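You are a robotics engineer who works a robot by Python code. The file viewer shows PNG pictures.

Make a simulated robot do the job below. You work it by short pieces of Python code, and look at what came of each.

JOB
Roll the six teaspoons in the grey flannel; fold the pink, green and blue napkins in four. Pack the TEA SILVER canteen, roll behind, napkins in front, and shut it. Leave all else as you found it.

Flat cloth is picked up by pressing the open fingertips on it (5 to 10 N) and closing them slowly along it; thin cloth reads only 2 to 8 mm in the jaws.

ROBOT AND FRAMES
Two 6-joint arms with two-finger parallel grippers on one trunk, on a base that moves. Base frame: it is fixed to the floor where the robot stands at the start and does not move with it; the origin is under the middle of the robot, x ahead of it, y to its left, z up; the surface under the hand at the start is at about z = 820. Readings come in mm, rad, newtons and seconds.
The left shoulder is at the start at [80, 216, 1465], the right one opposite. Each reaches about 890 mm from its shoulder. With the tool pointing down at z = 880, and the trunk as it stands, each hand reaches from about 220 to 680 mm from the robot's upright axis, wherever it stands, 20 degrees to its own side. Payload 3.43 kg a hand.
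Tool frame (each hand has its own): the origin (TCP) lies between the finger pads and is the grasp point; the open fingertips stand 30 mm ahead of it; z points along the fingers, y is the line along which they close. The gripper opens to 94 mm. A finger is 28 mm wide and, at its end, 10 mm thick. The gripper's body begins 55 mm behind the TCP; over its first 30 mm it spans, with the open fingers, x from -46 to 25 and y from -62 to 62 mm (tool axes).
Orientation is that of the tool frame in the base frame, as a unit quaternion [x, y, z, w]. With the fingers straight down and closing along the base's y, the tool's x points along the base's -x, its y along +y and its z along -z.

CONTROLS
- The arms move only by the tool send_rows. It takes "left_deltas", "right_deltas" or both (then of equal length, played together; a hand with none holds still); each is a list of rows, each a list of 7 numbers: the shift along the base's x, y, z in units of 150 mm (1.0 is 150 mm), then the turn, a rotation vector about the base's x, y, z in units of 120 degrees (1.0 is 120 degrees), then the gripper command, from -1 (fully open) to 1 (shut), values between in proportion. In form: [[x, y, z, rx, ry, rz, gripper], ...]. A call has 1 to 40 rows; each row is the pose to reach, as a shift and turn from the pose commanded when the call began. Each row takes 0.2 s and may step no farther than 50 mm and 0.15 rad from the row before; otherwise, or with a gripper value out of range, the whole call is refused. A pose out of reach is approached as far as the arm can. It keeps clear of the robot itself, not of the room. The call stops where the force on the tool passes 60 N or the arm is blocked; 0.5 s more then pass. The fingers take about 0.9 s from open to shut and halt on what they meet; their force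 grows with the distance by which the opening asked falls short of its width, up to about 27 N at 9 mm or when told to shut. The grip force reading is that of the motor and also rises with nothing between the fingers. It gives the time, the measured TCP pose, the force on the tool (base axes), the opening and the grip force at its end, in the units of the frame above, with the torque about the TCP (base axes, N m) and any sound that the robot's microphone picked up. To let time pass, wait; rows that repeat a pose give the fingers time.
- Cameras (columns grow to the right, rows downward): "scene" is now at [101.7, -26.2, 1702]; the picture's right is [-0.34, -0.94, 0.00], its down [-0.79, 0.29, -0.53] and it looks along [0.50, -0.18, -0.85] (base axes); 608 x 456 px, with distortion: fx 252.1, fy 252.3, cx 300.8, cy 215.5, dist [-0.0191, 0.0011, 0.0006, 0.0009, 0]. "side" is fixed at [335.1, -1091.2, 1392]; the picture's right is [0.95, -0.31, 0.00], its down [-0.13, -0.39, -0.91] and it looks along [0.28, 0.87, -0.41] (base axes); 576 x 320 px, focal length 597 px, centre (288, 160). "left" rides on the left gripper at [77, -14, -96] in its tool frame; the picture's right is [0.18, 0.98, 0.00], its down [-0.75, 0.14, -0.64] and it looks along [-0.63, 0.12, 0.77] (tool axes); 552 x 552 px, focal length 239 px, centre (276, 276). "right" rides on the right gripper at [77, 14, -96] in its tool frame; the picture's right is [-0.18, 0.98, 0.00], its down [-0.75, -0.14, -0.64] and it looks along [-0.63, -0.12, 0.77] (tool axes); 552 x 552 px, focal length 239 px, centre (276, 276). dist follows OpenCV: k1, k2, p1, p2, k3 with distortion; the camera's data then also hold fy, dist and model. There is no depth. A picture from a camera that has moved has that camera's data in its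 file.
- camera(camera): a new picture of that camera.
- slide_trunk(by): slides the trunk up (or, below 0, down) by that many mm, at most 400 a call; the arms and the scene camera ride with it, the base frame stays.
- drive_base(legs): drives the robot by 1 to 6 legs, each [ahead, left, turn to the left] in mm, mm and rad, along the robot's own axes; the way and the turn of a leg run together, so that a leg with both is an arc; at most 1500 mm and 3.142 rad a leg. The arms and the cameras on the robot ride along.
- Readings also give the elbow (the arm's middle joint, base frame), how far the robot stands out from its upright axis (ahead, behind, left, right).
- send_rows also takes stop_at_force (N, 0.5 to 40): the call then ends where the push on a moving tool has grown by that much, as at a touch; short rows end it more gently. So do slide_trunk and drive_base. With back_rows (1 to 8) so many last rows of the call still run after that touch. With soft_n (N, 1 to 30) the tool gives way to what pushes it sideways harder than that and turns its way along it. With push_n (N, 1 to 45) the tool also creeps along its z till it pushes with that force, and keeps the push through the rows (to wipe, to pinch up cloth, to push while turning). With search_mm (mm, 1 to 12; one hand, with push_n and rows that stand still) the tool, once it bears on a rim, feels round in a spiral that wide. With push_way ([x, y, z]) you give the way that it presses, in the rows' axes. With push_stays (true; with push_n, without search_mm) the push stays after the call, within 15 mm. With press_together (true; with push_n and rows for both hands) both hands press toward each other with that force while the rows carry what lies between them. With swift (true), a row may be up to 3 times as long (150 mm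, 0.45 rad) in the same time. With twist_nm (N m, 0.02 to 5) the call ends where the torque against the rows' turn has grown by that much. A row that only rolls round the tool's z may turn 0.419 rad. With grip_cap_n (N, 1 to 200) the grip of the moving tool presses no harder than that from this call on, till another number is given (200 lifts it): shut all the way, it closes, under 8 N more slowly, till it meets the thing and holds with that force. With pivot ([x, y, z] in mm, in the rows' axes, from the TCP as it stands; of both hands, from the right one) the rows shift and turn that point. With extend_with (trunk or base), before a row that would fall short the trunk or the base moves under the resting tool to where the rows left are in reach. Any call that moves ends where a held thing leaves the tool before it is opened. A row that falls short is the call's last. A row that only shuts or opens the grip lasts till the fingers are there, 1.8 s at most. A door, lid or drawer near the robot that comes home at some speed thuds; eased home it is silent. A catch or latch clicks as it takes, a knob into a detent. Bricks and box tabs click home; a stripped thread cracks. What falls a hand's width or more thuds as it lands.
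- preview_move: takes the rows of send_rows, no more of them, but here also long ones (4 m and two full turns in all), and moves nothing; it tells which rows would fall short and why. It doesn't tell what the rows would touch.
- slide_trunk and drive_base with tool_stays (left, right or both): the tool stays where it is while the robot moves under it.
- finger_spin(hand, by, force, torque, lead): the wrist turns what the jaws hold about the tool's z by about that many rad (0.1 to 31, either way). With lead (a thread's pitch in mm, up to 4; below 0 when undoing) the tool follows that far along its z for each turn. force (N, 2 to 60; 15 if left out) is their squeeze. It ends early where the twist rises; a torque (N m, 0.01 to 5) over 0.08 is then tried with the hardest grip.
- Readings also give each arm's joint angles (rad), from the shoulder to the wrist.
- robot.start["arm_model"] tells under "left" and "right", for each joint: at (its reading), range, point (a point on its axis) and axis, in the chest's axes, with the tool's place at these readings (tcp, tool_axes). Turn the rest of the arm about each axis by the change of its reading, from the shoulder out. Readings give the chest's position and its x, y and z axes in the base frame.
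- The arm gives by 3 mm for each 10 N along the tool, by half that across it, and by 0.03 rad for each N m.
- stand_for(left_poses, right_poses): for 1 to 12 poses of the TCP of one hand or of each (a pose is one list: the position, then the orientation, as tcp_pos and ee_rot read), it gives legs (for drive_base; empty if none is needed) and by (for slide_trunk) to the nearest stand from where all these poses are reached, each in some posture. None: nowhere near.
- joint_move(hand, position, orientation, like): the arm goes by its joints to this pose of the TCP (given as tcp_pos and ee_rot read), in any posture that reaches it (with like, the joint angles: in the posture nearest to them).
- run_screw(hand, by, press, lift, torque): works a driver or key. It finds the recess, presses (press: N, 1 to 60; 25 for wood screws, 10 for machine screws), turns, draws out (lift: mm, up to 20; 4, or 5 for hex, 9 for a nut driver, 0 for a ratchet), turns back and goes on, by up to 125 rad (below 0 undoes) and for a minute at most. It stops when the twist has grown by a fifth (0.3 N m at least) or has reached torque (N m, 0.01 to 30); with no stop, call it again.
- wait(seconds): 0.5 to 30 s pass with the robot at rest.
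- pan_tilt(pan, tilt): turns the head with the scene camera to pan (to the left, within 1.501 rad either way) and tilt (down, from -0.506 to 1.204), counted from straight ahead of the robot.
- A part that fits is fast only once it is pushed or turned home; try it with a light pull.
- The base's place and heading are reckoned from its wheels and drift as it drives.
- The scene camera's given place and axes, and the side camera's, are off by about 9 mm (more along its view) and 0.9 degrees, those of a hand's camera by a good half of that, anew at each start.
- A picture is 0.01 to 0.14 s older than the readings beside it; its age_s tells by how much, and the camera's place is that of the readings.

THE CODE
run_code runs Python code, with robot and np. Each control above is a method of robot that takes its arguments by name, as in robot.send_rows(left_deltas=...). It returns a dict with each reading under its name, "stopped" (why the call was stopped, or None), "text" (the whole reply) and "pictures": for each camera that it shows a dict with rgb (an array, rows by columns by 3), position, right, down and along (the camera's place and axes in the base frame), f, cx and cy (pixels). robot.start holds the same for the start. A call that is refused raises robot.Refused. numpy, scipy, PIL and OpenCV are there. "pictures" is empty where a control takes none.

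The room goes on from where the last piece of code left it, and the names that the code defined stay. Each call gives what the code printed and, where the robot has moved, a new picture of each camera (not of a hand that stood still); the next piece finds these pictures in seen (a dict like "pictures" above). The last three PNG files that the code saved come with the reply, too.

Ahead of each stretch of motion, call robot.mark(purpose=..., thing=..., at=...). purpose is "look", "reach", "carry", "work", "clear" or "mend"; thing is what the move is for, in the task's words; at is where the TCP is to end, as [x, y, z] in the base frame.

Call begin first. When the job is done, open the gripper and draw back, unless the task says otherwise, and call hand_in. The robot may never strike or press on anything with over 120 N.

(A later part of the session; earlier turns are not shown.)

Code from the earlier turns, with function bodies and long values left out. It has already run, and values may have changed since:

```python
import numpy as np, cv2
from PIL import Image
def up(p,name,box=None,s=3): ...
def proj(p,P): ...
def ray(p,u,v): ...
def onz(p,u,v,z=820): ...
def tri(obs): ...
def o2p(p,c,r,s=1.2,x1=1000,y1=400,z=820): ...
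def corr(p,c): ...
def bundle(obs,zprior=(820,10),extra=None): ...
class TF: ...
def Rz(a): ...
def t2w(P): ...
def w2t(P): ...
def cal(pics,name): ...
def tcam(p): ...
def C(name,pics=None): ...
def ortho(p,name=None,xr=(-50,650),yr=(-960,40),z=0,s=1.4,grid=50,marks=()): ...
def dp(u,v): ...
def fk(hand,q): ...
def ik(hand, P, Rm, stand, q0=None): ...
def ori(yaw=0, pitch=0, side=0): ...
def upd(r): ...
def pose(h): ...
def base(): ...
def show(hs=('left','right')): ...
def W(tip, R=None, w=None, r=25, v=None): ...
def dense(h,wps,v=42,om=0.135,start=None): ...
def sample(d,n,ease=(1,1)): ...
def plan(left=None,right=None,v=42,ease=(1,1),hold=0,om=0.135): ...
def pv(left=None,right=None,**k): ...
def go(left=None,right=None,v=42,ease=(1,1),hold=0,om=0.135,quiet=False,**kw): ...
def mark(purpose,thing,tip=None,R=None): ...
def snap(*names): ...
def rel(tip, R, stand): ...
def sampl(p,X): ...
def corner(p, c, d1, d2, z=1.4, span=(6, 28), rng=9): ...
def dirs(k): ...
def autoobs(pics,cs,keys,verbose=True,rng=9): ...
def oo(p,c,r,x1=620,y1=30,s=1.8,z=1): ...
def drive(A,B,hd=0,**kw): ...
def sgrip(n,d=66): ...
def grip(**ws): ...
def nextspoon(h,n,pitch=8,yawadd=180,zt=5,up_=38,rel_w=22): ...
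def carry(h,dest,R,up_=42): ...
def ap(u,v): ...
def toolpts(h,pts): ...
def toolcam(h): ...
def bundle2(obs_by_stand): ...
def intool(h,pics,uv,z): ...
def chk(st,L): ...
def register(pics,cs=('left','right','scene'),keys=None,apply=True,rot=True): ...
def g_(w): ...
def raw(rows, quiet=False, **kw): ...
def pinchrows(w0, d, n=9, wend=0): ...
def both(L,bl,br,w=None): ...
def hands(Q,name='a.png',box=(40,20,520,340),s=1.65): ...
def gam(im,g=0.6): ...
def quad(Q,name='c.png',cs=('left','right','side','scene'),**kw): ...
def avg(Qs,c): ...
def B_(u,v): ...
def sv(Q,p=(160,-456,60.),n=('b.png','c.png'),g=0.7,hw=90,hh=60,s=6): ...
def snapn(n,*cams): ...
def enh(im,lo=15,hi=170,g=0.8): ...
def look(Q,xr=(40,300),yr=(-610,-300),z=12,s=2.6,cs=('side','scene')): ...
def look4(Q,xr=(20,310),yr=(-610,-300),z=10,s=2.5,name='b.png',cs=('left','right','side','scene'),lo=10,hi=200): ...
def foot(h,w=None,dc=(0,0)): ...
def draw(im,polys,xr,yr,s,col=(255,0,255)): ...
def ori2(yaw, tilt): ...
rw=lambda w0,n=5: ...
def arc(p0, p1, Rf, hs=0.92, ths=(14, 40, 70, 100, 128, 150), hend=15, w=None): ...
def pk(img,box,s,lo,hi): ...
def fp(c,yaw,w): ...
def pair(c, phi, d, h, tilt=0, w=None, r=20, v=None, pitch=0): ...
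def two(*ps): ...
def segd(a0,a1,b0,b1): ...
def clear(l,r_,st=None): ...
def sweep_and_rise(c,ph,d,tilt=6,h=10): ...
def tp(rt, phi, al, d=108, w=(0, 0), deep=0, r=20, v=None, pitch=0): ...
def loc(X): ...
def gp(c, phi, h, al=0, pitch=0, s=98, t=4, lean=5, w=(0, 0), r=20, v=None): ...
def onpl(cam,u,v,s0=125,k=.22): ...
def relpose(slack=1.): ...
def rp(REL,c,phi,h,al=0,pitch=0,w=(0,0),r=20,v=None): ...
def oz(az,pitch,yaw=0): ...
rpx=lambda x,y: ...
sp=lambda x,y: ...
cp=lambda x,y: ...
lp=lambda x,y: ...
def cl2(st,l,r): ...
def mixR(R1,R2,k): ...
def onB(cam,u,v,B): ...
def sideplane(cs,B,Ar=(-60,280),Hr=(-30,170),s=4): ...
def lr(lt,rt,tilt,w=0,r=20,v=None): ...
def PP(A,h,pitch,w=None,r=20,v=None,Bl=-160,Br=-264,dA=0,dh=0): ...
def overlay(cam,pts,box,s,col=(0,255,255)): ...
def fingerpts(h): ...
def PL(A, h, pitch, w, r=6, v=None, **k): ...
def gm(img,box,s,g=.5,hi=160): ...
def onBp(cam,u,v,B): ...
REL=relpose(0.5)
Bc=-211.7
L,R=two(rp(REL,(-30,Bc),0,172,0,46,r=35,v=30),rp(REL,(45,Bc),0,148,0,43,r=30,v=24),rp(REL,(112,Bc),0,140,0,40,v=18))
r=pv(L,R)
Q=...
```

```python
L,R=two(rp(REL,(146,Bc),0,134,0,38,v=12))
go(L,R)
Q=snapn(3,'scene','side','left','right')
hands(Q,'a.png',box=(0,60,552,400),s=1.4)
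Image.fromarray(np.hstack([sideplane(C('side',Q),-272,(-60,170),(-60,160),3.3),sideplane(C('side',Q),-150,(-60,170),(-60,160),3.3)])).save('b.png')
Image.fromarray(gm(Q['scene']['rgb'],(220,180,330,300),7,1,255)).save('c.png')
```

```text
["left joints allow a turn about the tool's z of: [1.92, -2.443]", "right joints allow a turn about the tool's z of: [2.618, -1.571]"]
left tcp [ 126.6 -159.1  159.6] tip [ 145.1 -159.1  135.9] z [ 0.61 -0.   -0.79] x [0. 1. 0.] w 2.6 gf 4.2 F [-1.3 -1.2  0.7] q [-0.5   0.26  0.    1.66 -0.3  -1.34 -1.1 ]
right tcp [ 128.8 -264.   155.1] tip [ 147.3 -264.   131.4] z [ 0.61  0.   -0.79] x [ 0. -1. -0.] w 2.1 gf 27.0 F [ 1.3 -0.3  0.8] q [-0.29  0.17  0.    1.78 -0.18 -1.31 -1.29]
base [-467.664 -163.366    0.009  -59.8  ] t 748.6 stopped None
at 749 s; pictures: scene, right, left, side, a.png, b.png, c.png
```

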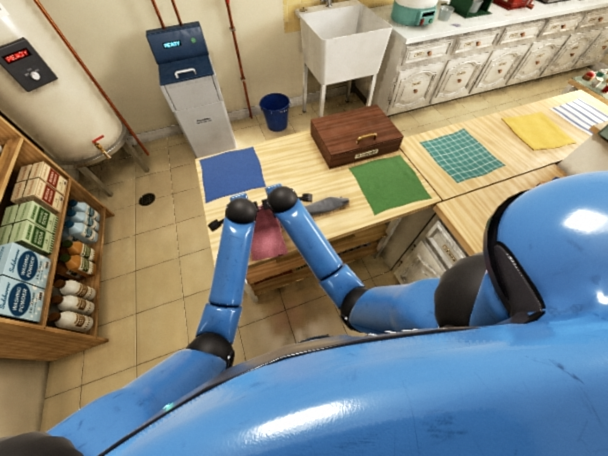

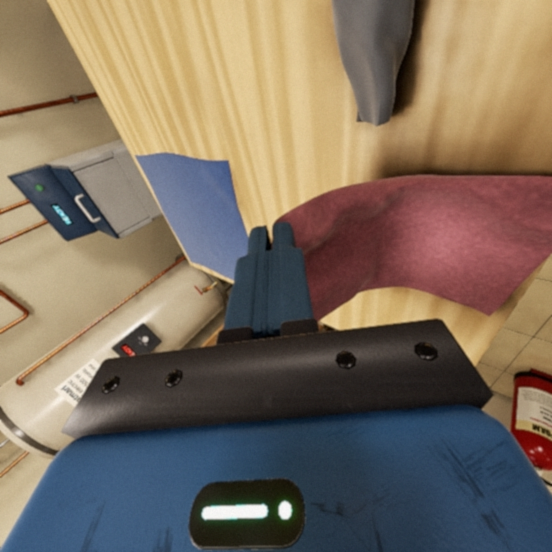

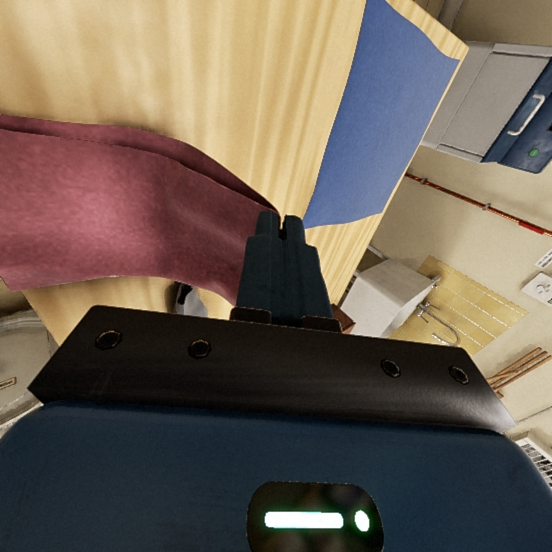

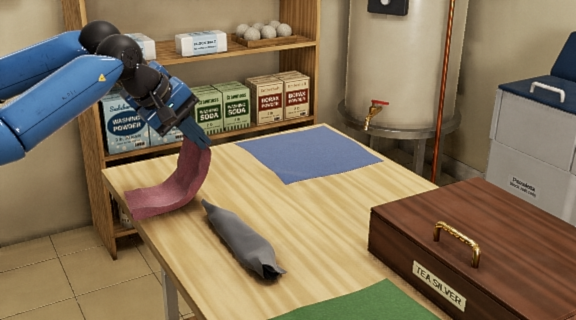

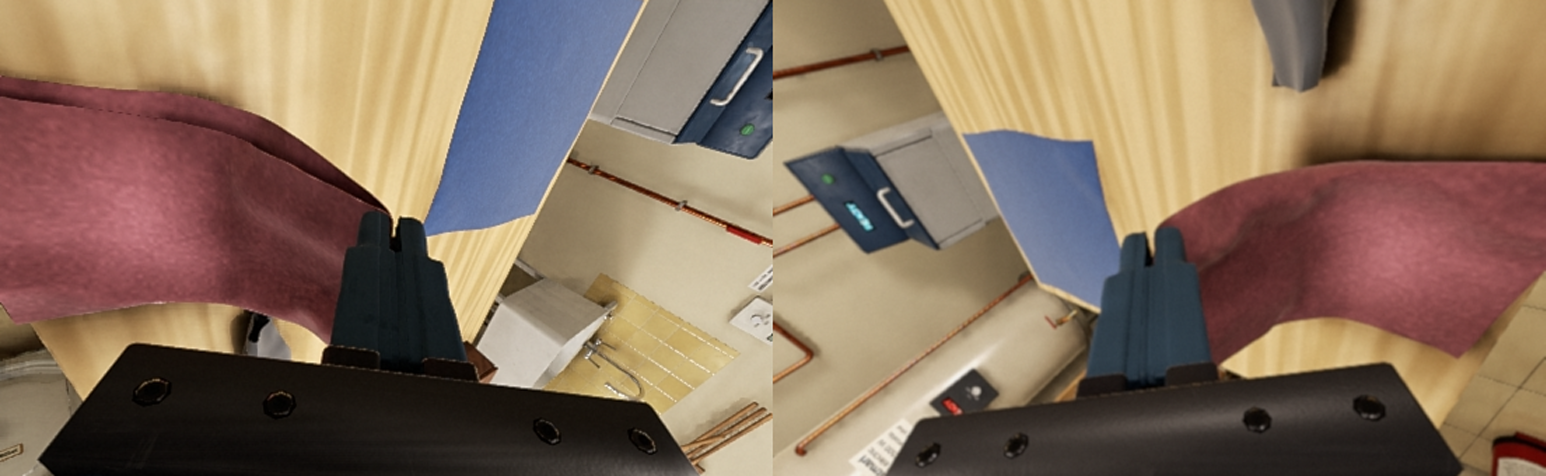

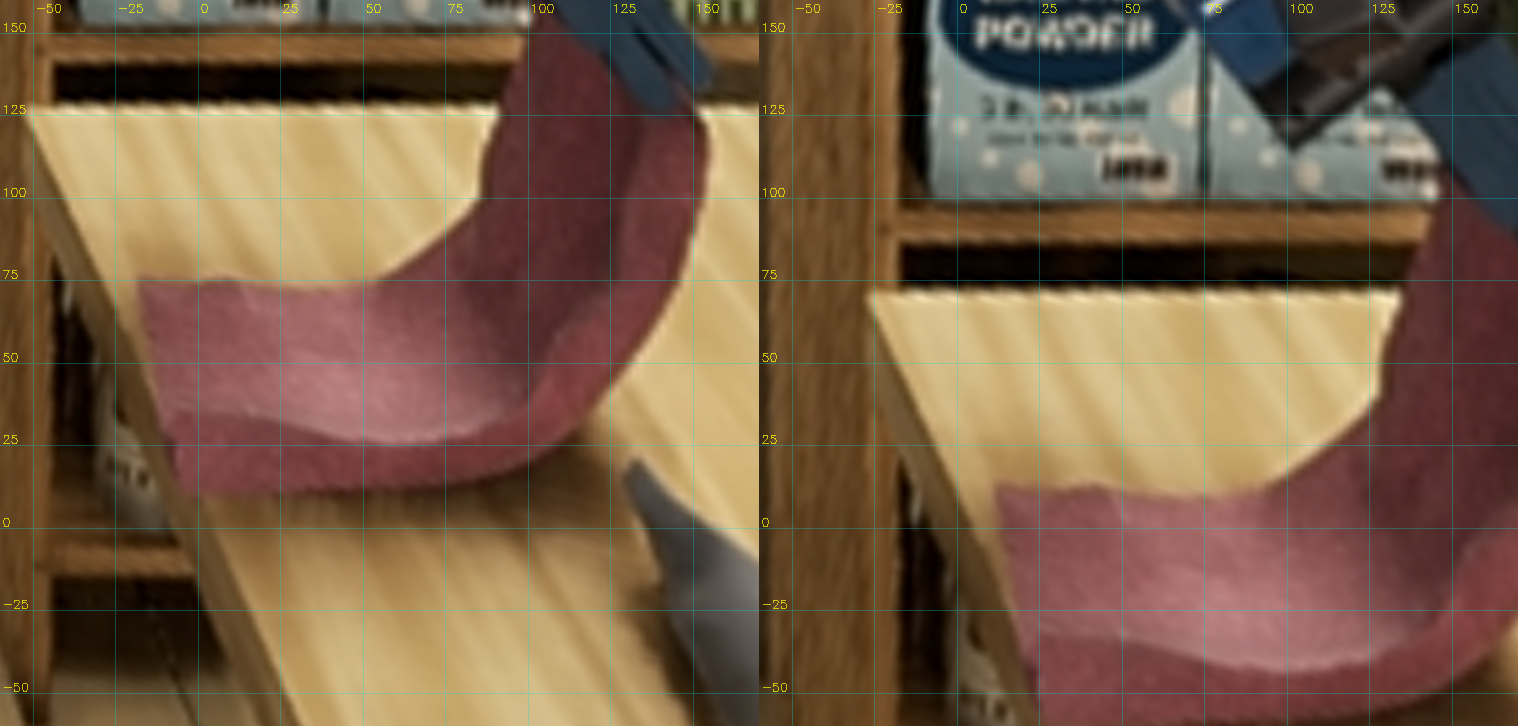

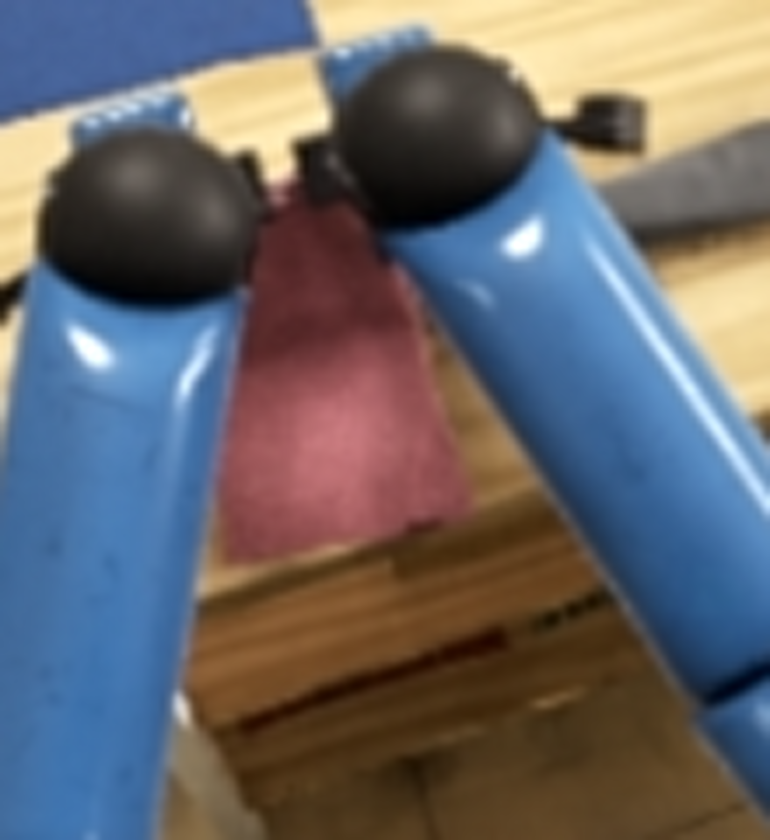

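```python
mark('mend','pink napkin',(108,Bc,125),ori(-90,42))
L,R=two(rp(REL,(70,Bc),0,200,0,42,r=30,v=30),rp(REL,(-10,Bc),0,252,0,45,r=15,v=26),rp(REL,(-34,Bc),0,240,0,46,r=12,v=14),rp(REL,(-30,Bc),0,199,0,46,r=10,v=16),
        rp(REL,(28,Bc),0,196,0,45,r=15,v=18),rp(REL,(60,Bc),0,183,0,44,r=15,v=18),rp(REL,(82,Bc),0,164,0,44,r=15,v=18),rp(REL,(104,Bc),0,134,0,44,r=15,v=18),rp(REL,(112,Bc),0,114,0,46,v=14))
r=pv(L,R)
if 'every row' in r['text']:
    go(L,R)
    Q=snapn(3,'scene','side','left','right')
    hands(Q,'a.png',box=(0,60,552,400),s=1.4)
    Image.fromarray(np.hstack([sideplane(C('side',Q),-272,(-60,170),(-60,160),3.3),sideplane(C('side',Q),-150,(-60,170),(-60,160),3.3)])).save('b.png')
```

```text
23 rows: every row is in reach
["left joints allow a turn about the tool's z of: [1.92, -2.443]", "right joints allow a turn about the tool's z of: [2.618, -1.745]"]
left tcp [  88.  -159.9  137.2] tip [ 109.5 -159.9  116.3] z [ 0.72  0.   -0.7 ] x [-0.  1. -0.] w 2.6 gf 3.8 F [-0.3 -1.   1.6] q [-0.57  0.11  0.    1.74 -0.43 -1.17 -0.97]
right tcp [  92.1 -263.3  133.7] tip [ 113.6 -263.2  112.8] z [ 0.72  0.   -0.7 ] x [ 0. -1. -0.] w 2.1 gf 27.1 F [ 1.8 -1.2  0.4] q [-0.34 -0.    0.    1.86 -0.27 -1.1  -1.2 ]
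base [-467.664 -163.366    0.009  -59.7  ] t 754.6 stopped None
at 755 s; pictures: scene, right, left, side, a.png, b.png
```

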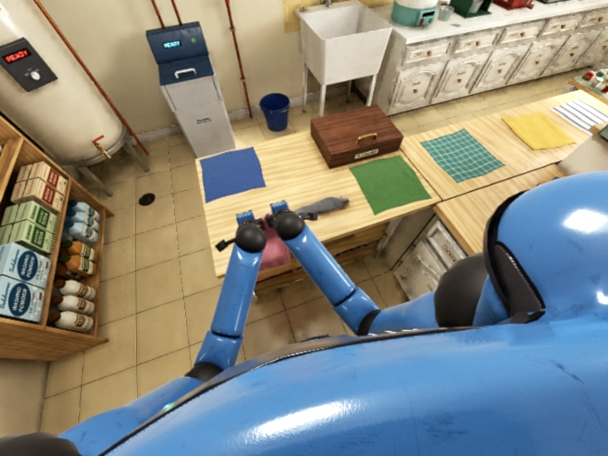

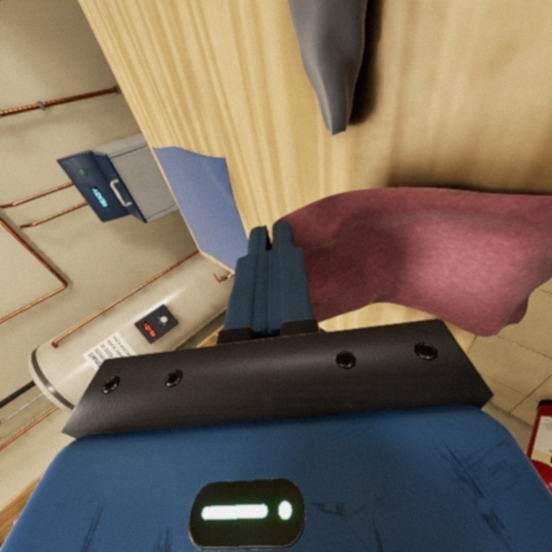

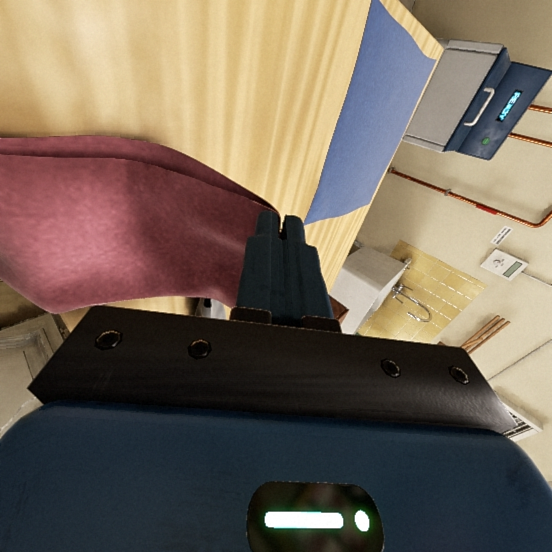

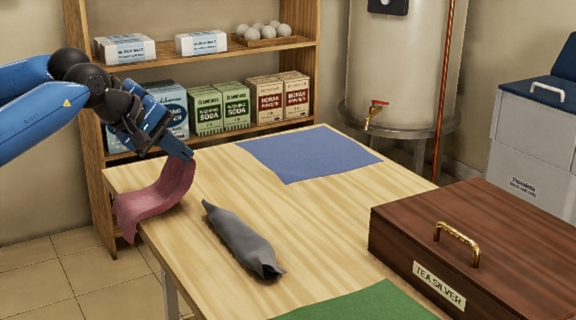

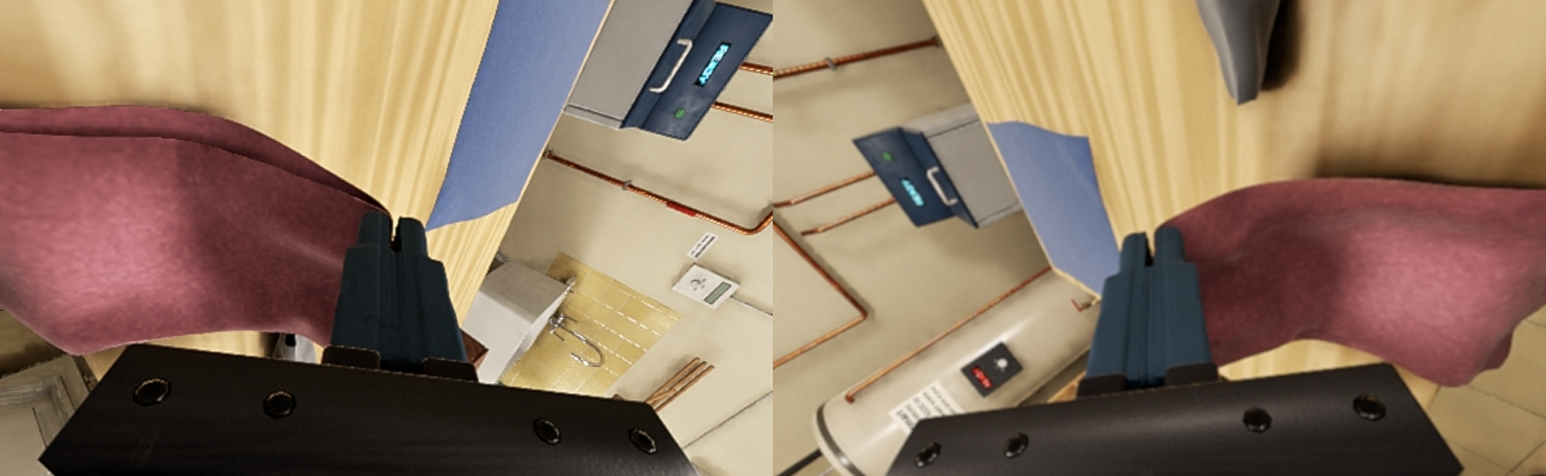

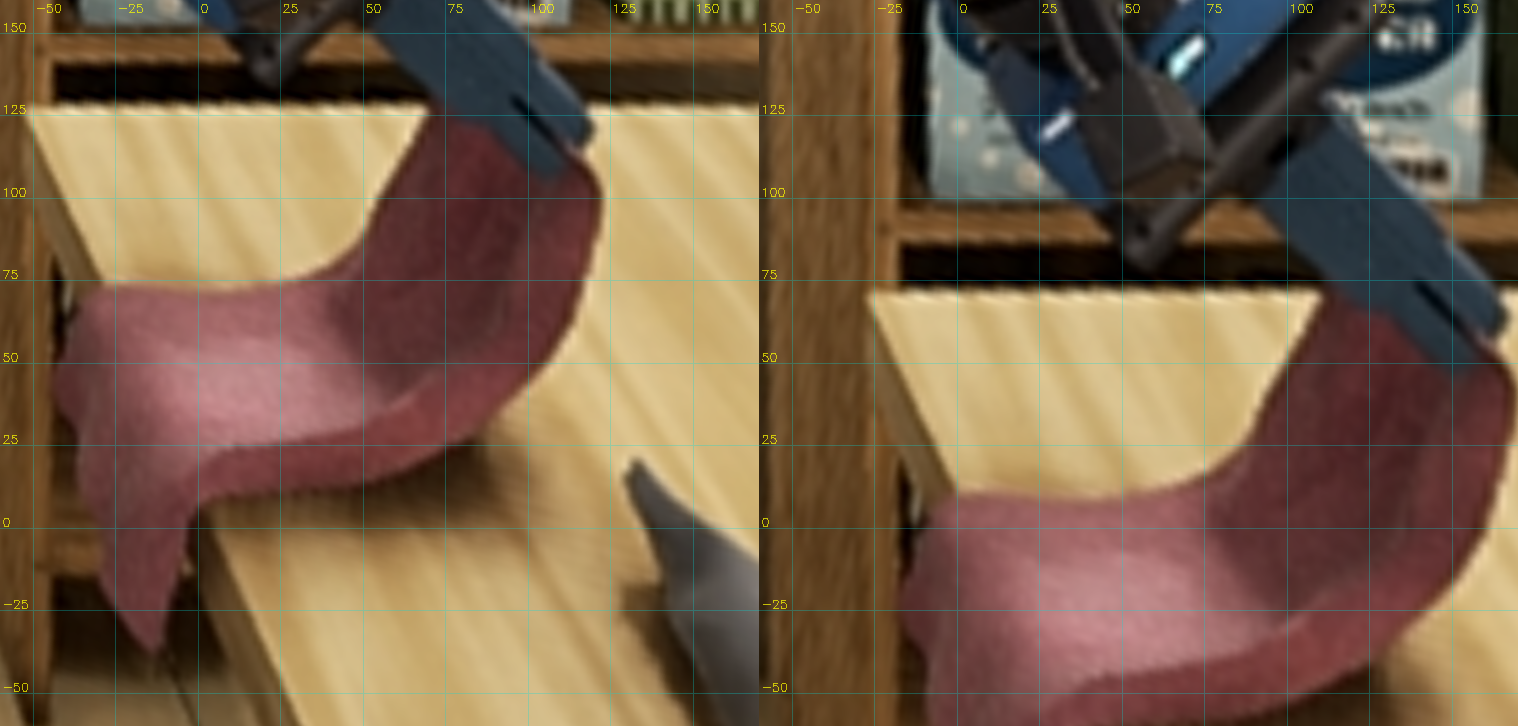

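```python
mark('work','pink napkin',(176,Bc,36),ori(-90,36))
L,R=two(rp(REL,(138,Bc),0,78,0,42,r=20,v=22),rp(REL,(160,Bc),0,42,0,37,r=12,v=18),rp(REL,(176,Bc),0,36,0,35,v=8))
r=pv(L,R)
if 'every row' in r['text']:
    go(L,R)
    Q=snapn(3,'scene','side','left','right')
    hands(Q,'a.png',box=(0,60,552,400),s=1.4)
    Image.fromarray(np.hstack([sideplane(C('side',Q),-272,(-60,210),(-60,130),2.9),sideplane(C('side',Q),-150,(-60,210),(-60,130),2.9)])).save('b.png')
```

```text
9 rows: every row is in reach
["left joints allow a turn about the tool's z of: [1.92, -2.443]", "right joints allow a turn about the tool's z of: [2.618, -1.745]"]
left tcp [ 158.  -159.2   62.5] tip [ 175.3 -159.3   38. ] z [ 0.58 -0.   -0.82] x [ 0.  1. -0.] w 2.6 gf 3.9 F [ 0.1 -0.5  1.6] q [-0.46  0.34  0.    1.26 -0.3  -1.05 -1.04]
right tcp [ 160.8 -263.6   58.5] tip [ 178.  -263.6   33.9] z [ 0.57 -0.   -0.82] x [ 0. -1.  0.] w 2.1 gf 27.2 F [ 1.1 -0.1  0. ] q [-0.26  0.25  0.    1.38 -0.18 -1.04 -1.26]
base [-467.664 -163.366    0.009  -59.8  ] t 756.9 stopped None
at 757 s; pictures: scene, right, left, side, a.png, b.png
```

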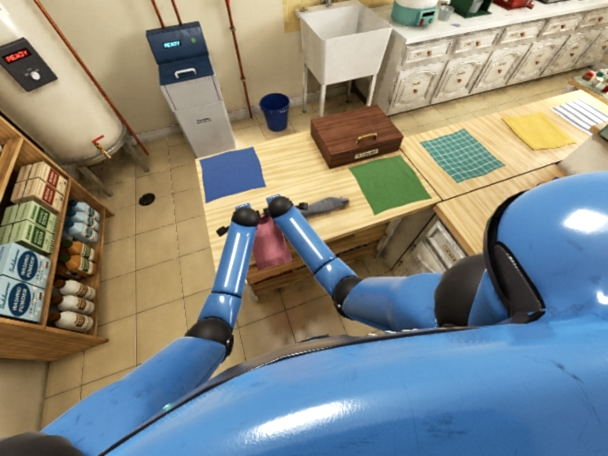

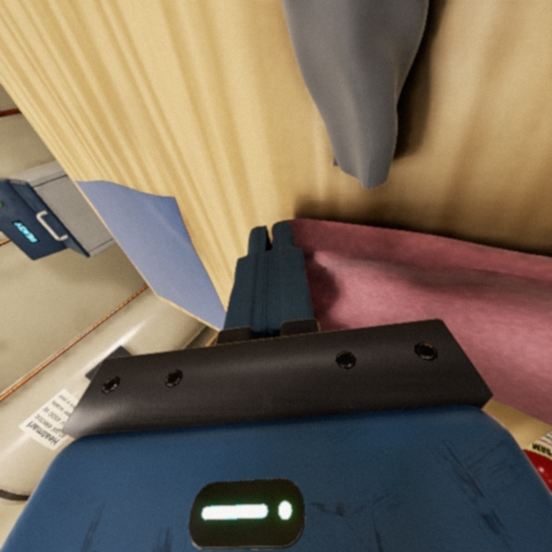

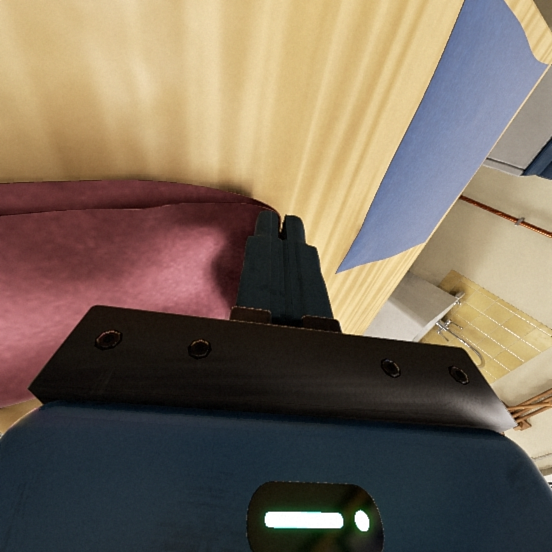

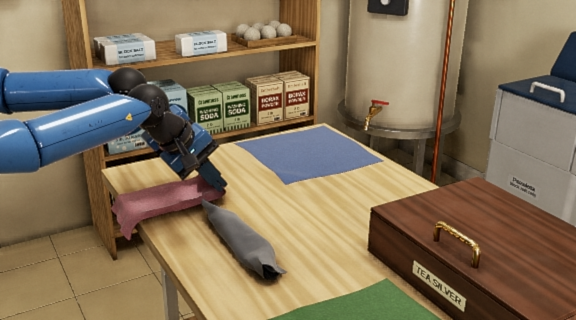

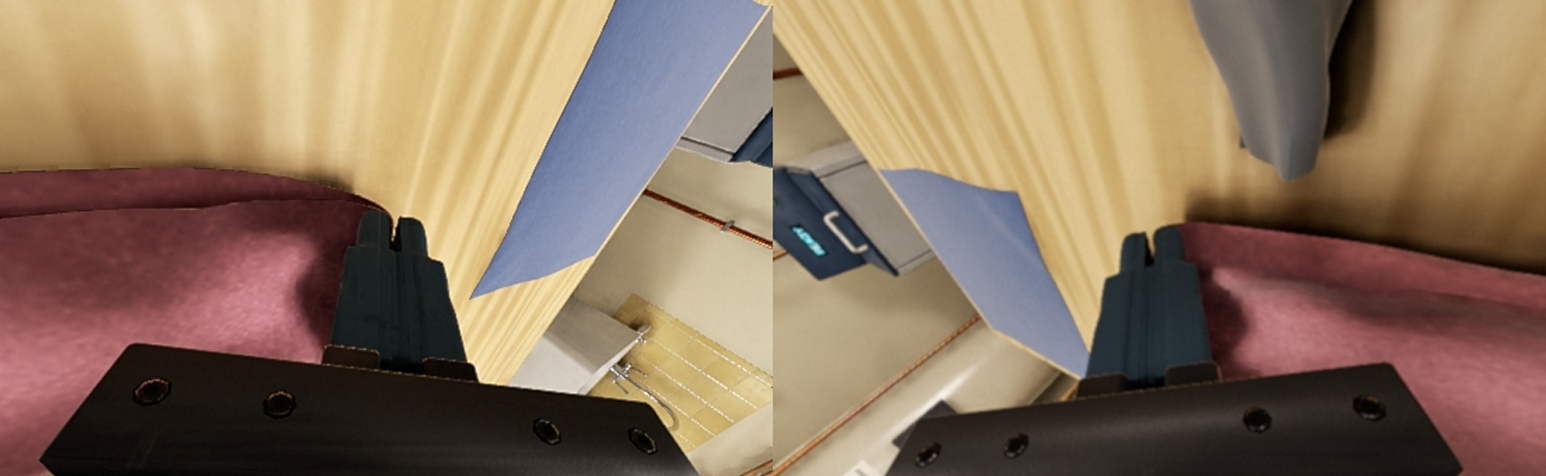

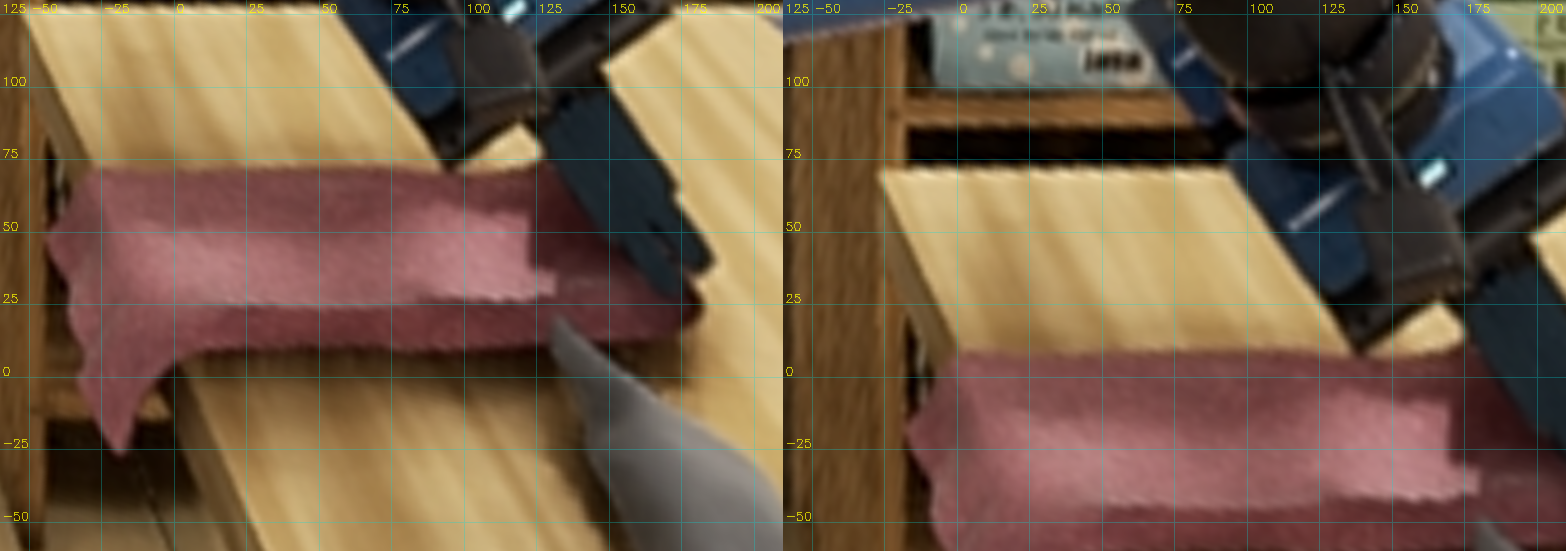

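```python
mark('work','pink napkin',(-8,Bc,24),ori(-90,80))
L,R=two(rp(REL,(183,Bc),-1.5,35,0,35,r=0,v=5),rp(REL,(152,Bc),-1,66,0,42,r=20,v=18),rp(REL,(115,Bc),0,97,0,52,r=25,v=22),rp(REL,(68,Bc),0,92,0,63,r=25,v=22),rp(REL,(28,Bc),0,64,0,72,r=20,v=20),rp(REL,(-3,Bc),0,28,0,80,v=14))
r=pv(L,R)
if 'every row' in r['text']:
    go(L,R)
    Q=snapn(3,'scene','side','left','right')
    hands(Q,'a.png',box=(110,90,440,350),s=2.3)
    Image.fromarray(np.hstack([sideplane(C('side',Q),-272,(-70,150),(-60,110),3.5),sideplane(C('side',Q),-150,(-70,150),(-60,110),3.5)])).save('b.png')
    Image.fromarray(gm(Q['scene']['rgb'],(220,200,330,310),7,1,255)).save('c.png')
```

```text
17 rows: every row is in reach
["left joints allow a turn about the tool's z of: [2.793, -2.443]", "right joints allow a turn about the tool's z of: [2.443, -2.967]"]
left tcp [ -35.  -160.2   33.7] tip [  -5.4 -160.2   28.5] z [ 0.98 -0.   -0.17] x [ 0.  1. -0.] w 2.6 gf 4.0 F [1.3 0.2 1.9] q [-0.95 -0.16  0.    1.35 -1.64 -0.93  0.35]
right tcp [ -30.9 -263.9   32.5] tip [  -1.4 -263.7   27.3] z [ 0.99  0.01 -0.17] x [ 0.01 -1.   -0.  ] w 2.1 gf 26.6 F [ 1.9 -1.8 -0.5] q [-0.64 -0.33  0.    1.48 -1.84 -0.66  0.47]
base [-467.664 -163.366    0.009  -59.7  ] t 760.7 stopped None
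at 761 s; pictures: scene, right, left, side, a.png, b.png, c.png
```

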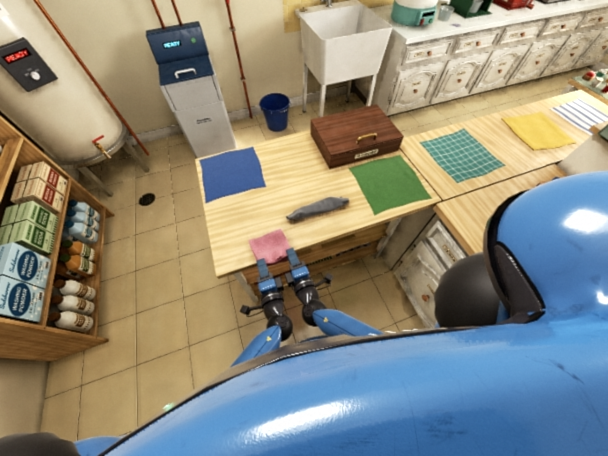

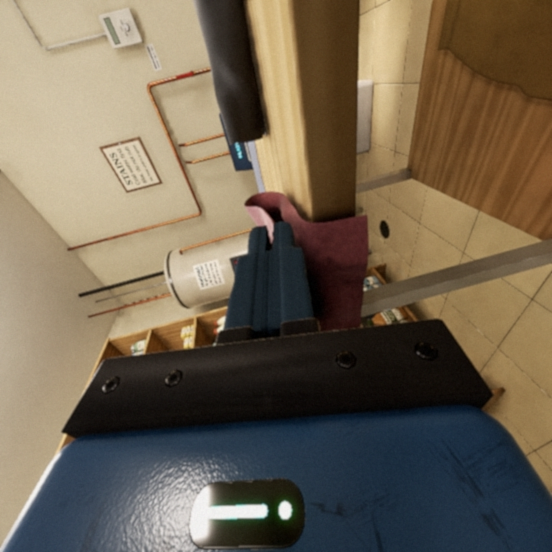

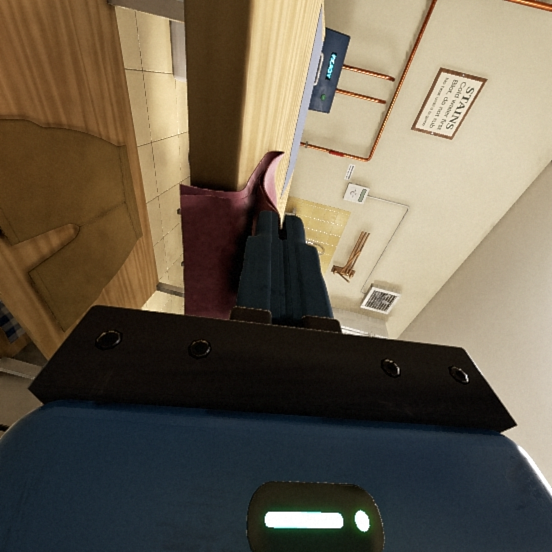

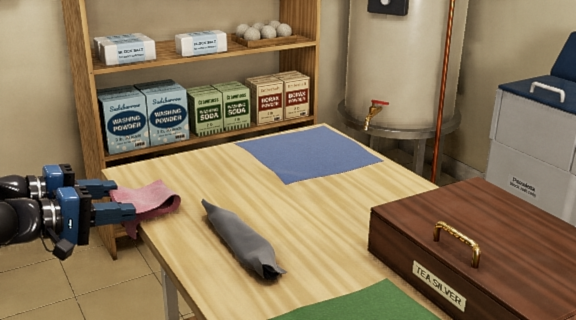

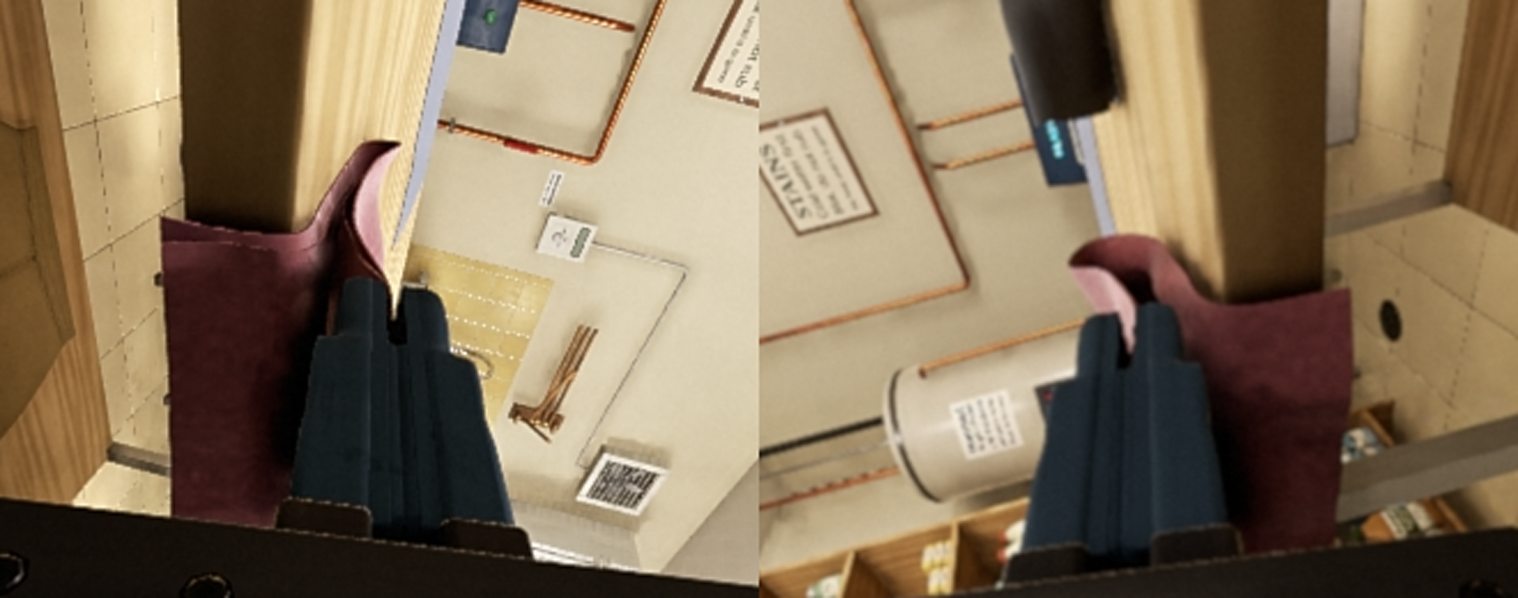

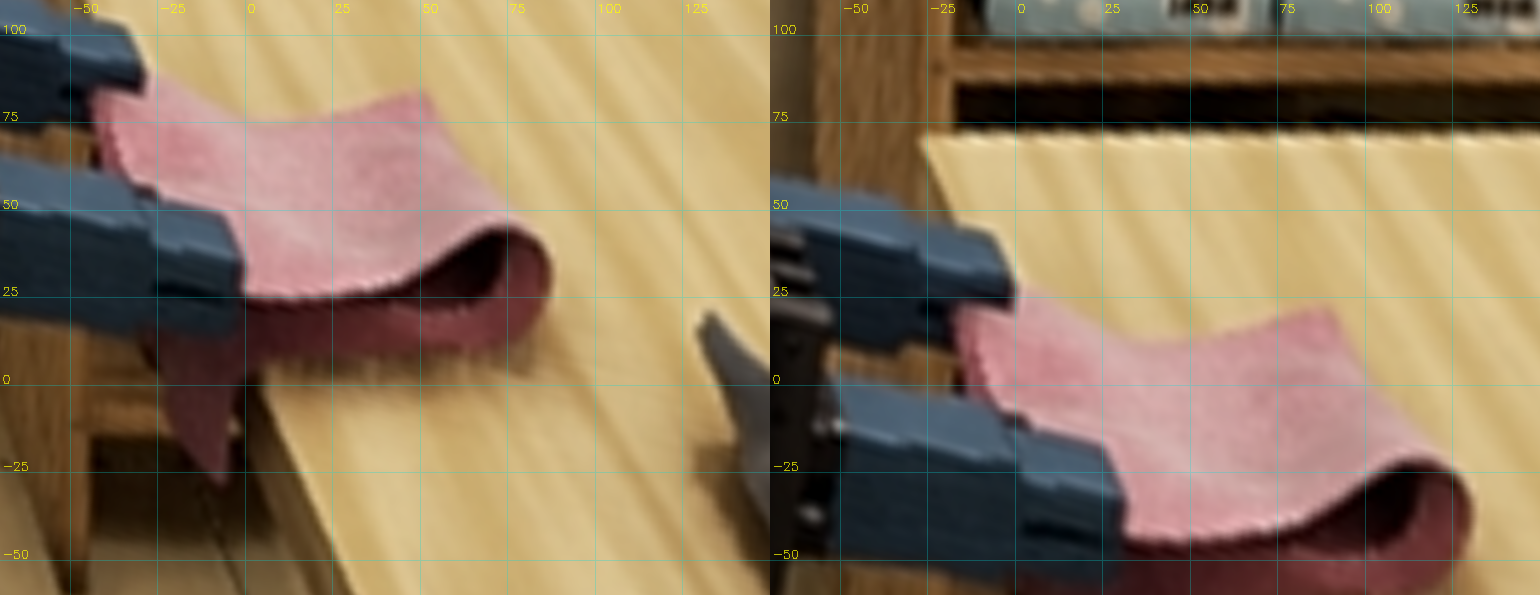

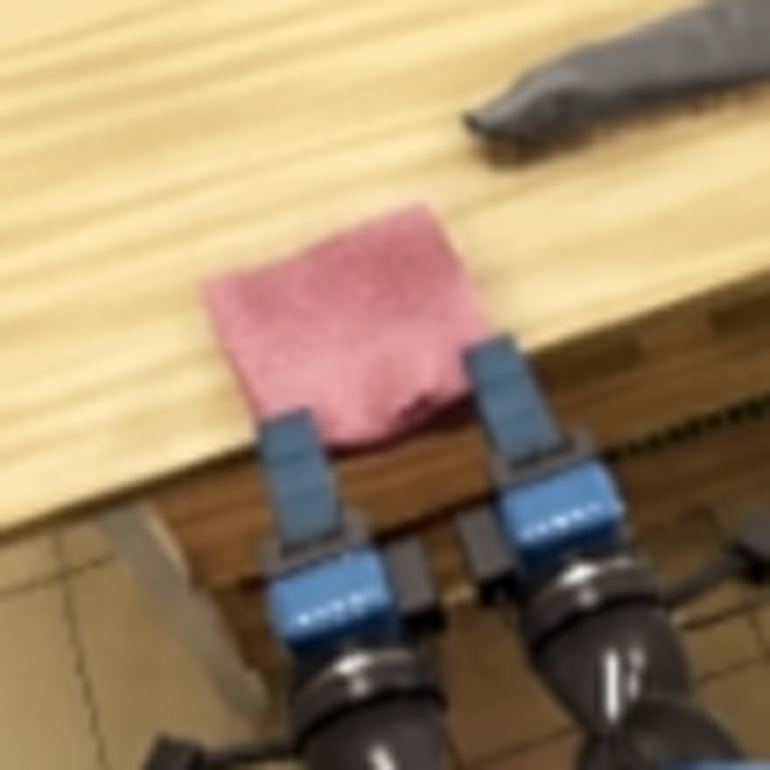

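```python
mark('mend','pink napkin',(192,Bc,35),ori(-90,35))
L,R=two(rp(REL,(28,Bc),0,64,0,72,r=20,v=22),rp(REL,(72,Bc),0,95,0,60,r=25,v=26),rp(REL,(122,Bc),-1,98,0,48,r=25,v=26),rp(REL,(165,Bc),-2,52,0,38,r=15,v=22),rp(REL,(180,Bc),-2.5,36,0,35,r=6,v=14),rp(REL,(193,Bc),-3,34,0,35,v=8))
r=pv(L,R)
if 'every row' in r['text']:
    go(L,R)
    Q=snapn(3,'scene','side','left','right')
    Image.fromarray(np.hstack([sideplane(C('side',Q),-272,(-60,210),(-60,130),2.9),sideplane(C('side',Q),-150,(-60,210),(-60,130),2.9)])).save('b.png')
    Image.fromarray(gm(Q['scene']['rgb'],(220,200,330,310),7,1,255)).save('c.png')
```

```text
15 rows: every row is in reach
["left joints allow a turn about the tool's z of: [1.92, -2.443]", "right joints allow a turn about the tool's z of: [2.618, -1.571]"]
left tcp [ 170.9 -159.9   59.8] tip [ 188.2 -159.1   35.3] z [ 0.57  0.03 -0.82] x [-0.05  1.   -0.  ] w 2.6 gf 3.7 F [-0.1 -1.3  0.4] q [-0.46  0.39  0.    1.18 -0.32 -1.04 -0.98]
right tcp [ 180.7 -264.6   56.6] tip [ 198.  -263.9   32.1] z [ 0.58  0.02 -0.82] x [ 0.05 -1.    0.  ] w 2.1 gf 26.9 F [ 0.6 -0.2  0.2] q [-0.24  0.3   0.    1.3  -0.14 -1.   -1.33]
base [-467.664 -163.366    0.009  -59.7  ] t 764.0 stopped None
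at 764 s; pictures: scene, right, left, side, b.png, c.png
```

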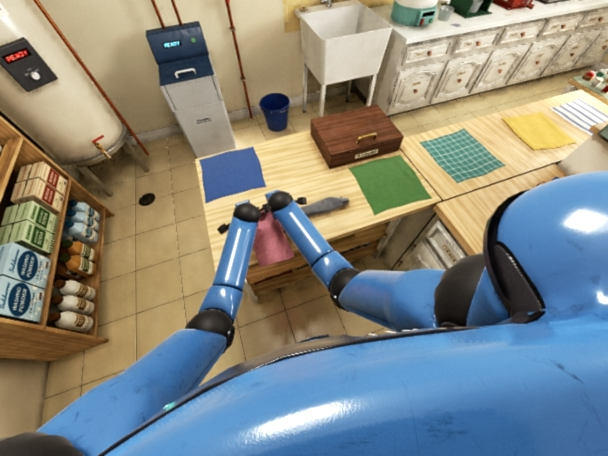

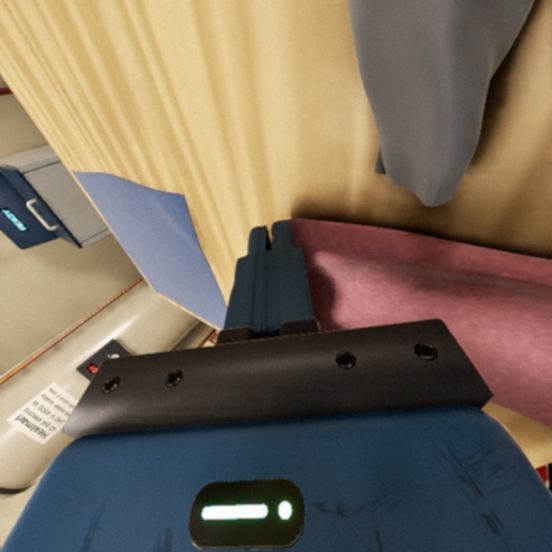

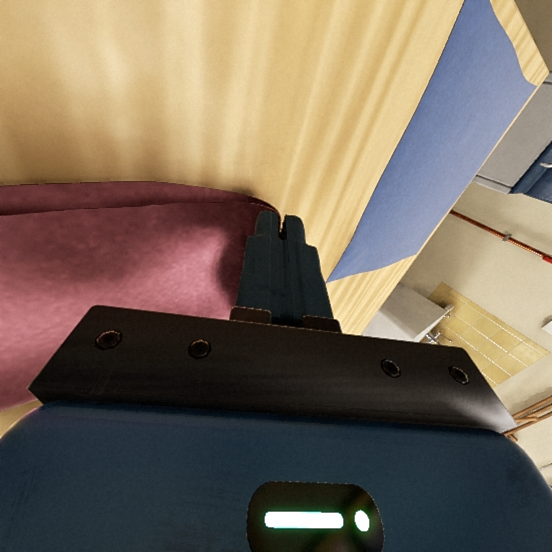

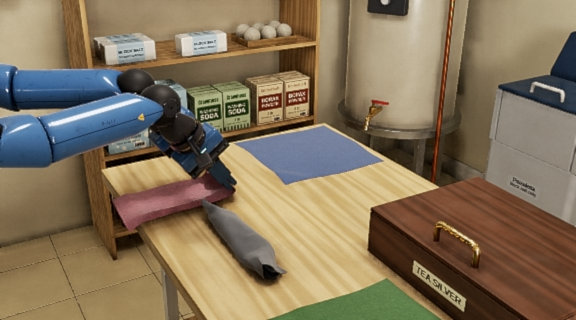

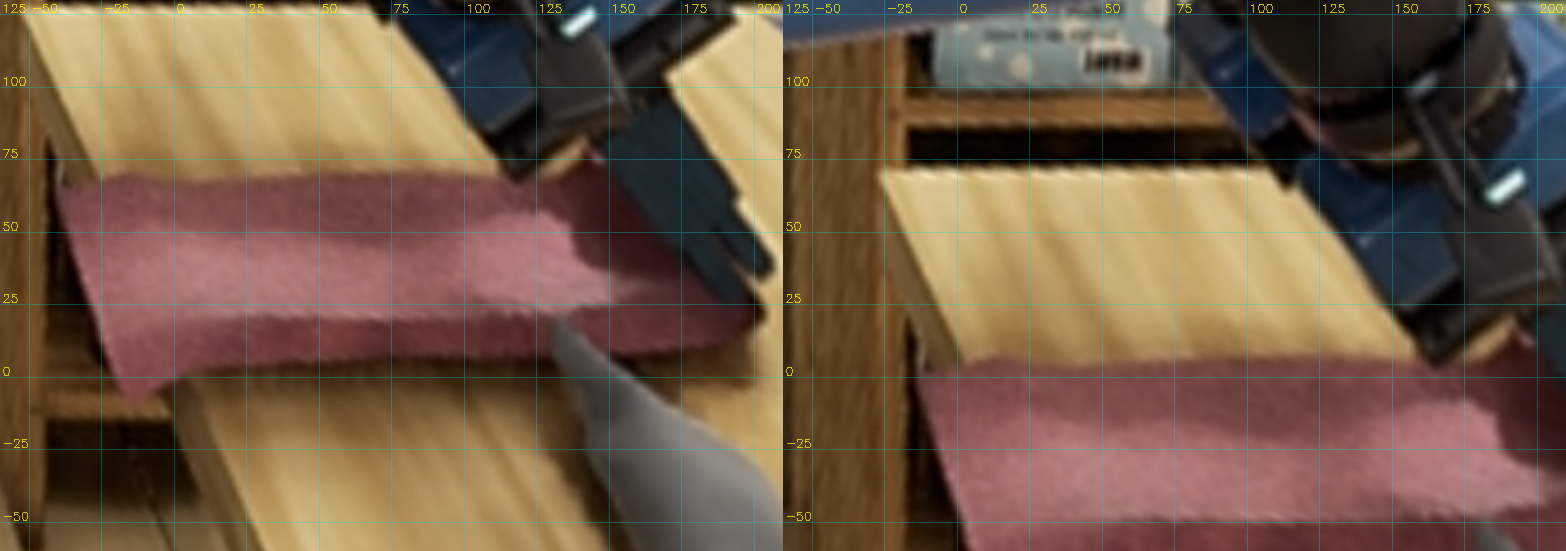

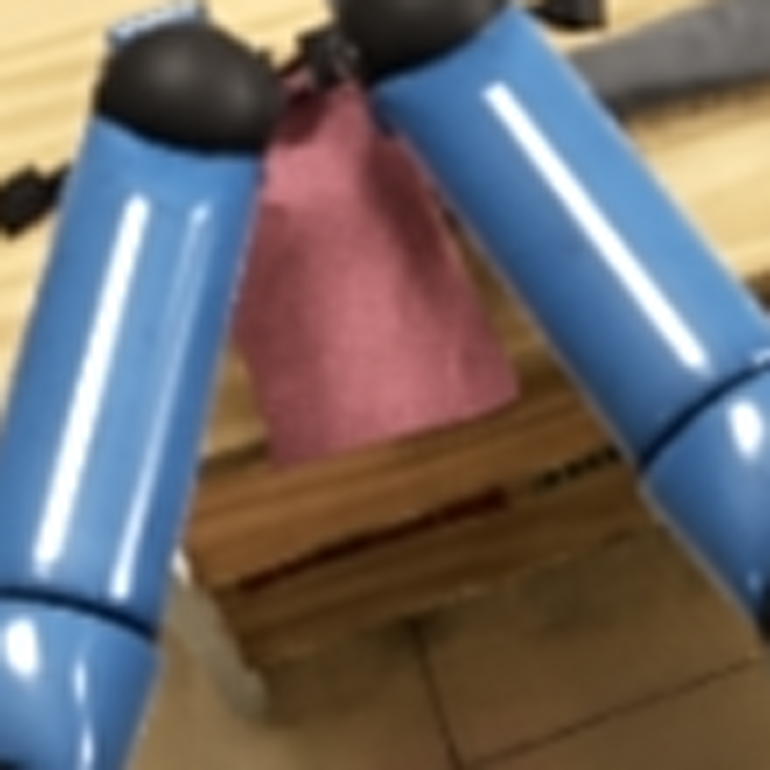

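```python
mark('work','pink napkin',(4,Bc-3,26),ori(-90,80))
L,R=two(rp(REL,(158,Bc),-2,66,0,42,r=20,v=20),rp(REL,(118,Bc-1),-1,98,0,52,r=25,v=22),rp(REL,(72,Bc-2),0,93,0,63,r=25,v=22),rp(REL,(32,Bc-3),0,65,0,72,r=20,v=20),rp(REL,(4,Bc-4),0,30,0,80,v=14))
r=pv(L,R)
if 'every row' in r['text']:
    go(L,R)
    Q=snapn(3,'scene','side','left','right')
    hands(Q,'a.png',box=(110,90,440,350),s=2.3)
    Image.fromarray(np.hstack([sideplane(C('side',Q),-275,(-70,150),(-60,110),3.5),sideplane(C('side',Q),-152,(-70,150),(-60,110),3.5)])).save('b.png')
    Image.fromarray(gm(Q['scene']['rgb'],(220,200,330,310),7,1,255)).save('c.png')
```

```text
15 rows: every row is in reach
["left joints allow a turn about the tool's z of: [2.793, -2.443]", "right joints allow a turn about the tool's z of: [2.443, -2.967]"]
left tcp [ -27.6 -164.2   35.9] tip [   2.  -164.1   30.7] z [ 0.98  0.   -0.17] x [-0.  1.  0.] w 2.6 gf 4.2 F [1.8 0.5 1.9] q [-0.94 -0.14  0.    1.34 -1.63 -0.92  0.33]
right tcp [ -23.6 -267.1   35.3] tip [   6.  -266.9   30.1] z [ 0.98  0.01 -0.17] x [ 0.01 -1.   -0.  ] w 2.1 gf 27.4 F [ 1.9 -0.   0.1] q [-0.61 -0.33  0.    1.49 -1.85 -0.62  0.46]
base [-467.664 -163.366    0.009  -59.7  ] t 767.4 stopped None
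at 768 s; pictures: scene, right, left, side, a.png, b.png, c.png
```

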